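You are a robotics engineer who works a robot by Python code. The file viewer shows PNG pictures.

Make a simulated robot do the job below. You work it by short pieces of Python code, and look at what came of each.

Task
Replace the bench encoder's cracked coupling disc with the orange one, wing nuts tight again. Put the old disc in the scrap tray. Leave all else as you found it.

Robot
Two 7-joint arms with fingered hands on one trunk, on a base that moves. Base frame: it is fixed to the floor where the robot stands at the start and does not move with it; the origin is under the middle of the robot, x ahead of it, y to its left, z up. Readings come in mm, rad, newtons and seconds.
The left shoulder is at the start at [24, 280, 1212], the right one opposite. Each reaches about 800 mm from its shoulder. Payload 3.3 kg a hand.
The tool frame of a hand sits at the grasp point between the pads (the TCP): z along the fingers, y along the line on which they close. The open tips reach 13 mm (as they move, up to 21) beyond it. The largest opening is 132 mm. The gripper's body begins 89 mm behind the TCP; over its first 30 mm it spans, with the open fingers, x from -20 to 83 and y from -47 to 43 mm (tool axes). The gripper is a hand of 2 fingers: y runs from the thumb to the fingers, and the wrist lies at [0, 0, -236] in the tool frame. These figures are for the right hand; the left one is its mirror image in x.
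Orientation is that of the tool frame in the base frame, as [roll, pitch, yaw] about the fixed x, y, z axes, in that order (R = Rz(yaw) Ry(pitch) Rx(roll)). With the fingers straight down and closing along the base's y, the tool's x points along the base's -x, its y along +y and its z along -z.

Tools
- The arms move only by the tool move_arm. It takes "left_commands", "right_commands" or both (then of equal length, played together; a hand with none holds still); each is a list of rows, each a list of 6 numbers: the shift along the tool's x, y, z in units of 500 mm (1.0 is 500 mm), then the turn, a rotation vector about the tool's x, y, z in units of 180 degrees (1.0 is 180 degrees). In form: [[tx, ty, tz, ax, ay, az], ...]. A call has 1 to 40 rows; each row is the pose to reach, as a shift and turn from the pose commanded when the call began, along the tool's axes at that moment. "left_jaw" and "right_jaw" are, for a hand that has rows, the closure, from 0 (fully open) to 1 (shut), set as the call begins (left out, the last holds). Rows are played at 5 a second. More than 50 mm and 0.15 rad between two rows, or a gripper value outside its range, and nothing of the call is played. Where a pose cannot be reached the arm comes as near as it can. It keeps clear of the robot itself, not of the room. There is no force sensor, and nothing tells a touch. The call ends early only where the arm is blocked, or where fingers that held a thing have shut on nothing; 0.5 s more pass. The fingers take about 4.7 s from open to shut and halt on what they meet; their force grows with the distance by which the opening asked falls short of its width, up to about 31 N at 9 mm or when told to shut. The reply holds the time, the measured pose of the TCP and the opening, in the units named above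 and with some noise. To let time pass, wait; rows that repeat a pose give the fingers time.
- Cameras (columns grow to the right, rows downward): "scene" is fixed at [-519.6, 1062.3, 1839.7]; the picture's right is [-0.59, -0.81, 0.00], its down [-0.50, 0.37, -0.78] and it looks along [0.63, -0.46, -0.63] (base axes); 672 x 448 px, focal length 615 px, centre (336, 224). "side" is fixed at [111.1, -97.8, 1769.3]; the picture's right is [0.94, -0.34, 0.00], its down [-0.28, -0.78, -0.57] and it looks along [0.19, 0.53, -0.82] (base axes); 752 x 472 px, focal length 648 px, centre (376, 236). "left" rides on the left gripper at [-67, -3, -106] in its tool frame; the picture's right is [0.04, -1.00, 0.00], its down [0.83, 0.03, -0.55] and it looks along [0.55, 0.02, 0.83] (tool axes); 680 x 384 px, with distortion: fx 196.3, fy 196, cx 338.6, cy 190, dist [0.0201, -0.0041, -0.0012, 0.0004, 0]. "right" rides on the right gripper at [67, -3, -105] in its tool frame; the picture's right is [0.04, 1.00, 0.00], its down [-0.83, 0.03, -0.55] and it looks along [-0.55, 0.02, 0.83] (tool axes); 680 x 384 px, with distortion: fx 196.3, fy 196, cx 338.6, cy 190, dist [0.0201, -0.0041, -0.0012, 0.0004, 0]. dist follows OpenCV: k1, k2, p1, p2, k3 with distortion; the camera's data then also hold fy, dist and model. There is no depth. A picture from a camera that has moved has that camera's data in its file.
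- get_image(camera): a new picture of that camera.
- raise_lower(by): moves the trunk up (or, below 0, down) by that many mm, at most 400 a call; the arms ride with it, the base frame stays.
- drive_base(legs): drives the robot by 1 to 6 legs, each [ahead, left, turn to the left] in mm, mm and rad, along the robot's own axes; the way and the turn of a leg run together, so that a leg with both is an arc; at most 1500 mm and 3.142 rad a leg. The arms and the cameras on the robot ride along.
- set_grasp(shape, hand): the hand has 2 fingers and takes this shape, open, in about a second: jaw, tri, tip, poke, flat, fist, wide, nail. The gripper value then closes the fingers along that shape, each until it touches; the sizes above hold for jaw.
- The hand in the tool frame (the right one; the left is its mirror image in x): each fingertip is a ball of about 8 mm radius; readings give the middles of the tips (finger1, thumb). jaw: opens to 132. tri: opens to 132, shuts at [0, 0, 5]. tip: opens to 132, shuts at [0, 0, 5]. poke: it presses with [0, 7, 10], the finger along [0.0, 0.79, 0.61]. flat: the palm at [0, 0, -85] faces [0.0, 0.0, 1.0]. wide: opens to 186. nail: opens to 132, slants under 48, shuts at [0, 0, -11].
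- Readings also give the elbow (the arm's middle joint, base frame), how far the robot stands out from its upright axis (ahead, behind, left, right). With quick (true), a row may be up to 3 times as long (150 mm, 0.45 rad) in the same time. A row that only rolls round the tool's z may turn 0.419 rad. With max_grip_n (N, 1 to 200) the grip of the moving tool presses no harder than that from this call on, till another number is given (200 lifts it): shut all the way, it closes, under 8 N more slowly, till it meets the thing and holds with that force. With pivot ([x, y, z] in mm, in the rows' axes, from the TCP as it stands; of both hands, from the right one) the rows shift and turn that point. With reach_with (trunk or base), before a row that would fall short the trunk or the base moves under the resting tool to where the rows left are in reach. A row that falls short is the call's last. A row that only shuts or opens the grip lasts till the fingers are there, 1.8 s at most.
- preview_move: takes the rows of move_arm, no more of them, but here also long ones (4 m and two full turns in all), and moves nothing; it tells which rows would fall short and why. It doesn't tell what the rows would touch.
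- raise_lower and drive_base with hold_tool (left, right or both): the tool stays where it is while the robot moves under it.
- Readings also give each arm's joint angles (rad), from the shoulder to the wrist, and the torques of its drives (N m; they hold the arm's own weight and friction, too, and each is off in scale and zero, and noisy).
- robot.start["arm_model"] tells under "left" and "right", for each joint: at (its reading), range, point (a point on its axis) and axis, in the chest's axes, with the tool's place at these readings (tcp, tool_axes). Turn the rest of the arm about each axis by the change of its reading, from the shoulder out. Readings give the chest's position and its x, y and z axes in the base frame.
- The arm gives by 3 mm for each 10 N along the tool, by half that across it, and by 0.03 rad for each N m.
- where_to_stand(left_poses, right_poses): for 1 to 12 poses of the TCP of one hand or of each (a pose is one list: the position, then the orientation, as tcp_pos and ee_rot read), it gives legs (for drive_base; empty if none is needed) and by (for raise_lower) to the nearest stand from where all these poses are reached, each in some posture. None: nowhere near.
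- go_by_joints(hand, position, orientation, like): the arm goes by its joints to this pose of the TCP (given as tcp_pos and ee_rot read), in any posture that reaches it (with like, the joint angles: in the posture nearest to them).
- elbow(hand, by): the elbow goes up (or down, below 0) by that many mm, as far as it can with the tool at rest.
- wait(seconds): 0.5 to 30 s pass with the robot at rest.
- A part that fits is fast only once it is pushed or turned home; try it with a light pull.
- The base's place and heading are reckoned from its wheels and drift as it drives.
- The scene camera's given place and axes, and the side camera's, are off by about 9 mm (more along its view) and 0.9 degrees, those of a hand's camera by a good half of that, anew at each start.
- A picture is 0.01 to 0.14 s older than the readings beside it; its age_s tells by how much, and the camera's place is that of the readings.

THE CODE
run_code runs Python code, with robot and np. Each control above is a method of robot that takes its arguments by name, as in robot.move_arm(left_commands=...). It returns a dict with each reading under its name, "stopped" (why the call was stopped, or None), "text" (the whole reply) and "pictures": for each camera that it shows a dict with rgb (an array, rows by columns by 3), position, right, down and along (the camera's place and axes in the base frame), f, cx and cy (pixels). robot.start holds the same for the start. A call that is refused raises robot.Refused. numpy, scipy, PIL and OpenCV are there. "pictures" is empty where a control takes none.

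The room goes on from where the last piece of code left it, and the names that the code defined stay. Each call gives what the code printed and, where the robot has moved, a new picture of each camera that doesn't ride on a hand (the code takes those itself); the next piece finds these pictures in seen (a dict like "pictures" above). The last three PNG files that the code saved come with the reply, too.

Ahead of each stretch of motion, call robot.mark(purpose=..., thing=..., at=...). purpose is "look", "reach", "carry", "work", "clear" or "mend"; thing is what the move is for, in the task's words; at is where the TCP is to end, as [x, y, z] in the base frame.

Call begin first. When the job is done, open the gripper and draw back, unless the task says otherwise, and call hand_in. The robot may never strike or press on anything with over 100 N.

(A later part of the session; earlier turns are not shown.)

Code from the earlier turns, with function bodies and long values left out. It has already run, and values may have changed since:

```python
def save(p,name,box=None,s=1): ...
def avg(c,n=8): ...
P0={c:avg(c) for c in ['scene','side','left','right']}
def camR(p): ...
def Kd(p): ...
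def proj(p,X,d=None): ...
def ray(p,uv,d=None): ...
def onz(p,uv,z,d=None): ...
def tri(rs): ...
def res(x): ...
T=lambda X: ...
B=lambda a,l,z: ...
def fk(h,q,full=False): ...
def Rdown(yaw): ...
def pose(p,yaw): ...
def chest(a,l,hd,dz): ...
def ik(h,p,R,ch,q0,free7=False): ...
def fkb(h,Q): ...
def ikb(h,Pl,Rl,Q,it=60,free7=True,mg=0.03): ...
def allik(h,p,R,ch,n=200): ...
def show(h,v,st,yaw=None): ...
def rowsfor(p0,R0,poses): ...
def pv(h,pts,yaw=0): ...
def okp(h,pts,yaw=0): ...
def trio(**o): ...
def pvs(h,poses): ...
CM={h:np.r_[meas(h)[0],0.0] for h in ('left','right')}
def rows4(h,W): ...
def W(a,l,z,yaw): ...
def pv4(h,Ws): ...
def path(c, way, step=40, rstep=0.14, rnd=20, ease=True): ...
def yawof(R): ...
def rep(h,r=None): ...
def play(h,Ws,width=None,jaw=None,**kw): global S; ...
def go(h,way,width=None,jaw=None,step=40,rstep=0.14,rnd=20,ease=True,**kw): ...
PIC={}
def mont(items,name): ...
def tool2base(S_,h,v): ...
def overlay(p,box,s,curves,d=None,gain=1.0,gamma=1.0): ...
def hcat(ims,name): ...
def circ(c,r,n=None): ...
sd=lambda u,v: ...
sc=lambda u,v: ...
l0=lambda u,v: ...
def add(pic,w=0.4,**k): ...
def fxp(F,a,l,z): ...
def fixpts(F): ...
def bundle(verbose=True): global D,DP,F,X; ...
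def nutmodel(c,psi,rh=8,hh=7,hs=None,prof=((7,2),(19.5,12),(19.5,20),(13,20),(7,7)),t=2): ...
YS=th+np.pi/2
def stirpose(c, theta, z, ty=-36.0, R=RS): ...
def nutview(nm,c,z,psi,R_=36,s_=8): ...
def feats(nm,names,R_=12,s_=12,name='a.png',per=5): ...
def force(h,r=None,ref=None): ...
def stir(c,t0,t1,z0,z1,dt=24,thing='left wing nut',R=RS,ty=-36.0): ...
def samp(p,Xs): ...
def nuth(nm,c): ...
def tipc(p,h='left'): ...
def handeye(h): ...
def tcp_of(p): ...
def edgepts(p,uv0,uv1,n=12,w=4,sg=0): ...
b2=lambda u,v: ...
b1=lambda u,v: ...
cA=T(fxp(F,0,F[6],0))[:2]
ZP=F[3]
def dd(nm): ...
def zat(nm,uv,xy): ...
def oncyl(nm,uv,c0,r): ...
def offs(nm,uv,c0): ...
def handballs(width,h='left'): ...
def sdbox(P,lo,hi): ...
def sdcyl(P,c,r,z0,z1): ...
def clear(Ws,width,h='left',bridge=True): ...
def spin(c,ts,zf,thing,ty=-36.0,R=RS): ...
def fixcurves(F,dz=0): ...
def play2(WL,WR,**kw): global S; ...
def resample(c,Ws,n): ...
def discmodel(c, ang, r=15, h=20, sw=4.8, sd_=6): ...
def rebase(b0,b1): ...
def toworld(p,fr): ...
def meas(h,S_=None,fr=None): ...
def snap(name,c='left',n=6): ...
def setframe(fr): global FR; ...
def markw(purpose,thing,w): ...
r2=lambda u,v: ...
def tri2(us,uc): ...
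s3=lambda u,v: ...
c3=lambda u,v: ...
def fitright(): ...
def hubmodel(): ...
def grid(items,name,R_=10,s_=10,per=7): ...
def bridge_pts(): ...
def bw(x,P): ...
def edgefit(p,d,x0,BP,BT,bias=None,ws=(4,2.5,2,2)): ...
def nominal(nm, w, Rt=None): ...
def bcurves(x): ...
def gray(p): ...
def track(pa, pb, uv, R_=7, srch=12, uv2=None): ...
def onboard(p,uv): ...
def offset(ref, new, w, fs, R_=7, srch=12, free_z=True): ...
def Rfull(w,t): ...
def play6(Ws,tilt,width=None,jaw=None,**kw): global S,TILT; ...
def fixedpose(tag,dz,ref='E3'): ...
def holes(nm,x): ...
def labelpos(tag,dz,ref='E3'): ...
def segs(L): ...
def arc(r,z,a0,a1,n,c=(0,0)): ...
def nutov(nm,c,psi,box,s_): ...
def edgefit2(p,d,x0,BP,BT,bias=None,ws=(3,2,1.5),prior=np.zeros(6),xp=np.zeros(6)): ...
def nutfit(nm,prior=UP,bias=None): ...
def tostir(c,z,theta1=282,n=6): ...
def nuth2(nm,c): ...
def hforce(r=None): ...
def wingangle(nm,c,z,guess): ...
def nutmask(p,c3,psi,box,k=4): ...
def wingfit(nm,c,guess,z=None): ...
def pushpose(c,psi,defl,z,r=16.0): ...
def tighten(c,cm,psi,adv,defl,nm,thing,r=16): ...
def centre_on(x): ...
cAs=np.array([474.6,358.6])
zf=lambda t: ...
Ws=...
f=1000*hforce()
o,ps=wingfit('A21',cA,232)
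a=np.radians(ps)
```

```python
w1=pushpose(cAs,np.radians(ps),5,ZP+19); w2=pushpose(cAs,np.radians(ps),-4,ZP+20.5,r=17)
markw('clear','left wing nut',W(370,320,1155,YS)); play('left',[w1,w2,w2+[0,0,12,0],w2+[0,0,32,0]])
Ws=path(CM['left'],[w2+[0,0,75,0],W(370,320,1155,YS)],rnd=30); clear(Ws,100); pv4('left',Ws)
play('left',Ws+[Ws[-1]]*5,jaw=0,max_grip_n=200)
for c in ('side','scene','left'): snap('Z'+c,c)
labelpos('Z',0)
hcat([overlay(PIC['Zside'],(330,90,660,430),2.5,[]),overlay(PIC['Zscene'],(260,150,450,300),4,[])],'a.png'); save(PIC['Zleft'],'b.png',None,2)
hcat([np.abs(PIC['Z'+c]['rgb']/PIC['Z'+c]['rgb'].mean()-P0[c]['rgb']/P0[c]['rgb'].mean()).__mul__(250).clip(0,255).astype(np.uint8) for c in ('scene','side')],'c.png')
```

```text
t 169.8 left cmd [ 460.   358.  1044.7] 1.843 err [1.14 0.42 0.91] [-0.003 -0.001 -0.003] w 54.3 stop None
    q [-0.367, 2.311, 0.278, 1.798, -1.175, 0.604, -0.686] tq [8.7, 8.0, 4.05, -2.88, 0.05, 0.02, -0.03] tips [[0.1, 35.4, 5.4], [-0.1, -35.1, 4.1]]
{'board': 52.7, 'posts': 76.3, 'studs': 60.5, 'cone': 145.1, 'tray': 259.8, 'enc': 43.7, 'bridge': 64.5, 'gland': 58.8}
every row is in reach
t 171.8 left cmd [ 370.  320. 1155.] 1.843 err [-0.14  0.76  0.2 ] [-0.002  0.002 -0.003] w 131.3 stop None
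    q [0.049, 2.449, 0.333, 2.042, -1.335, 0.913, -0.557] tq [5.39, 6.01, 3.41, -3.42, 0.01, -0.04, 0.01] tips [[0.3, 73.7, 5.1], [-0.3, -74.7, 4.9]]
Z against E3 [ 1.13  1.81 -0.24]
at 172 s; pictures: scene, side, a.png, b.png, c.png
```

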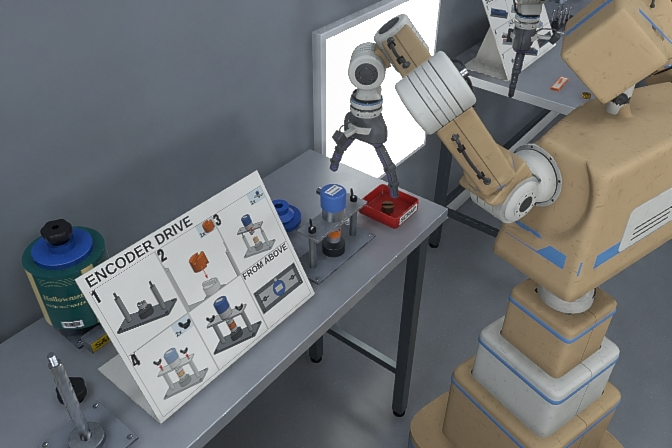

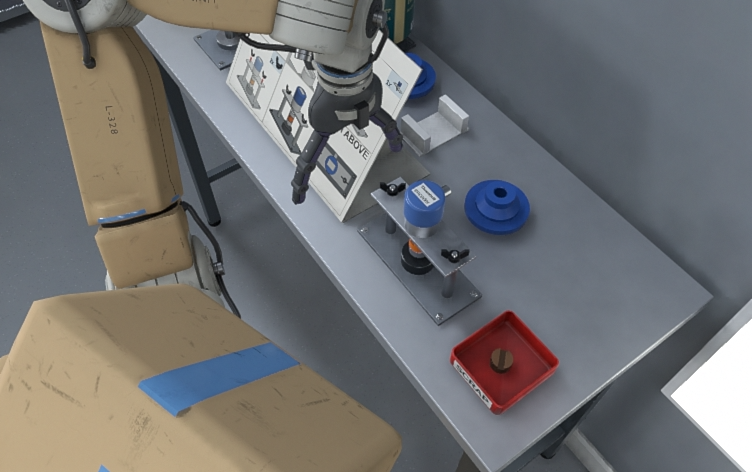

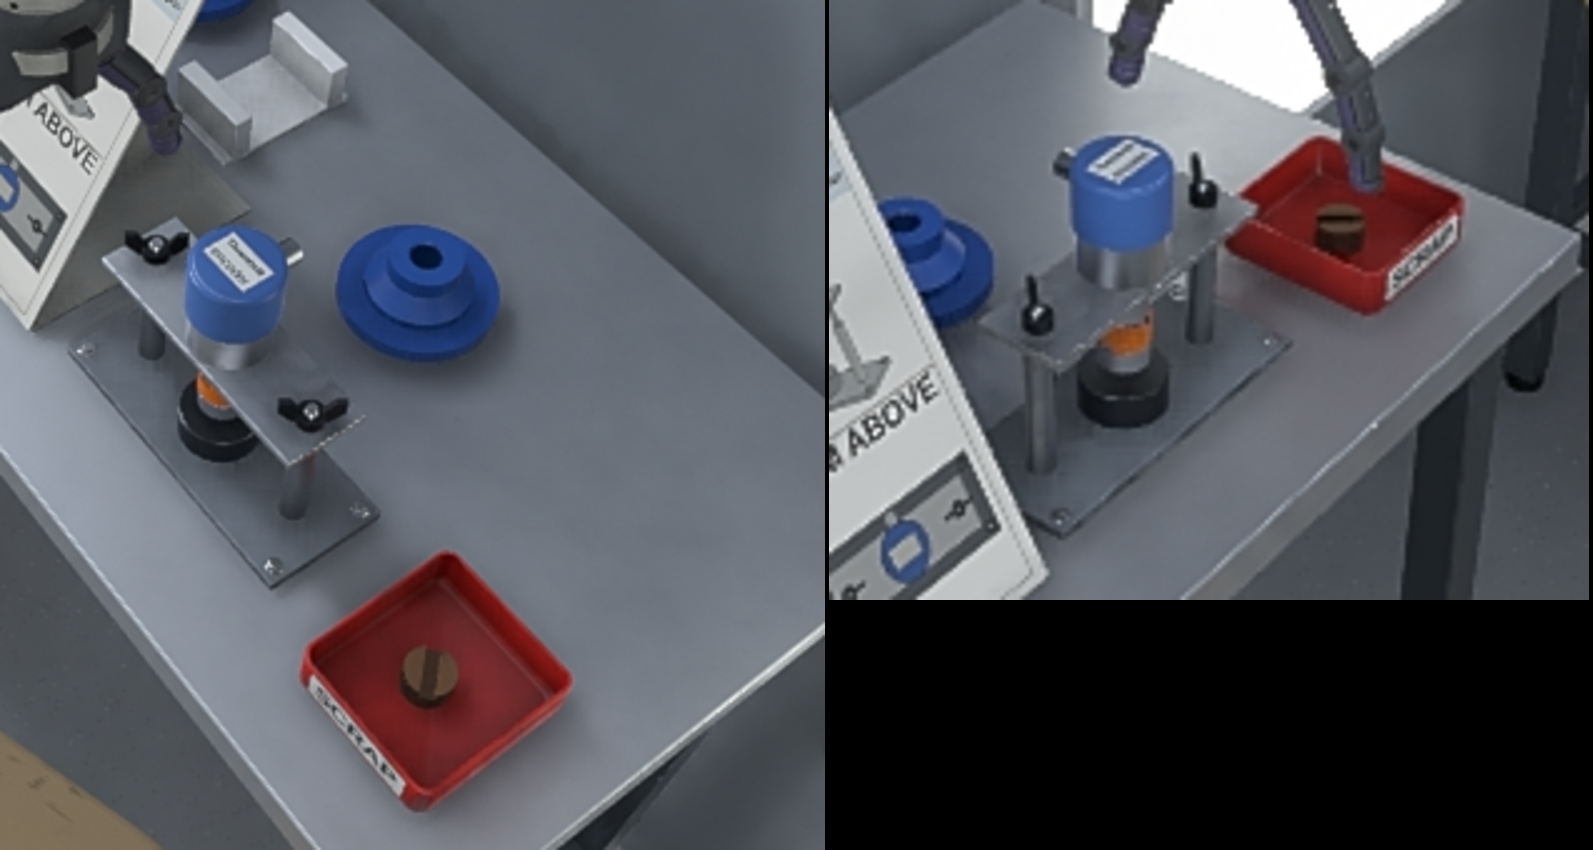

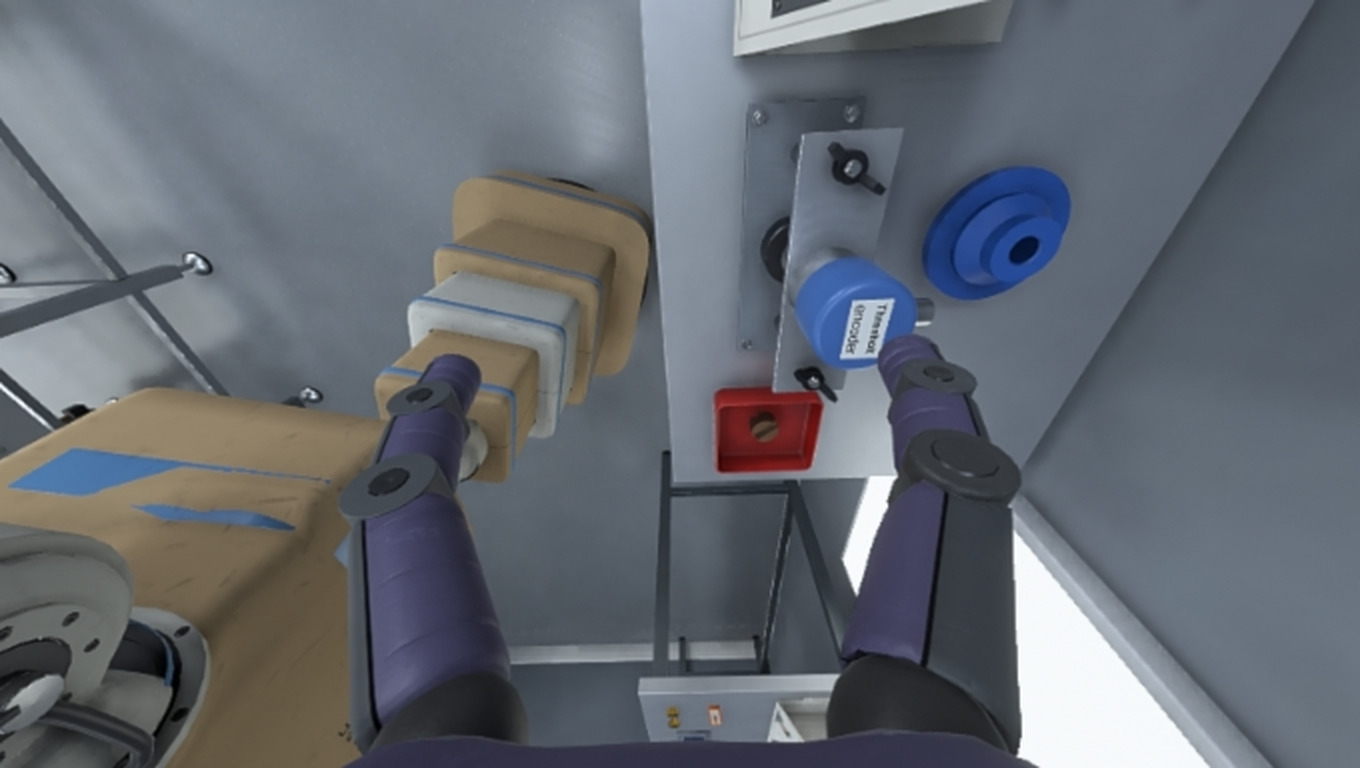

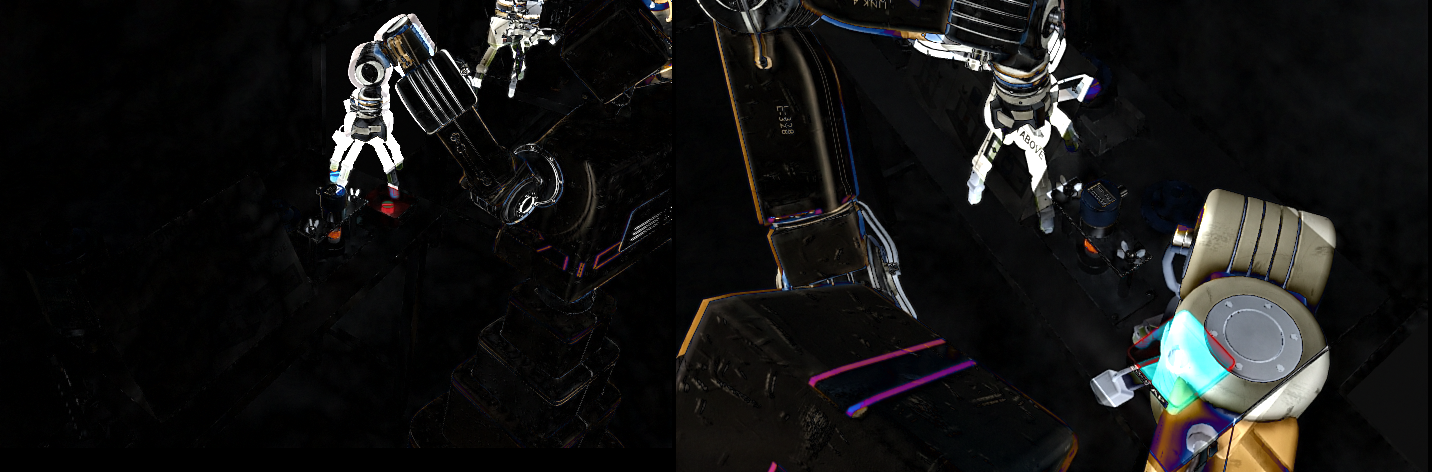

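Request:
hand_in()

```text
Handed in.
```

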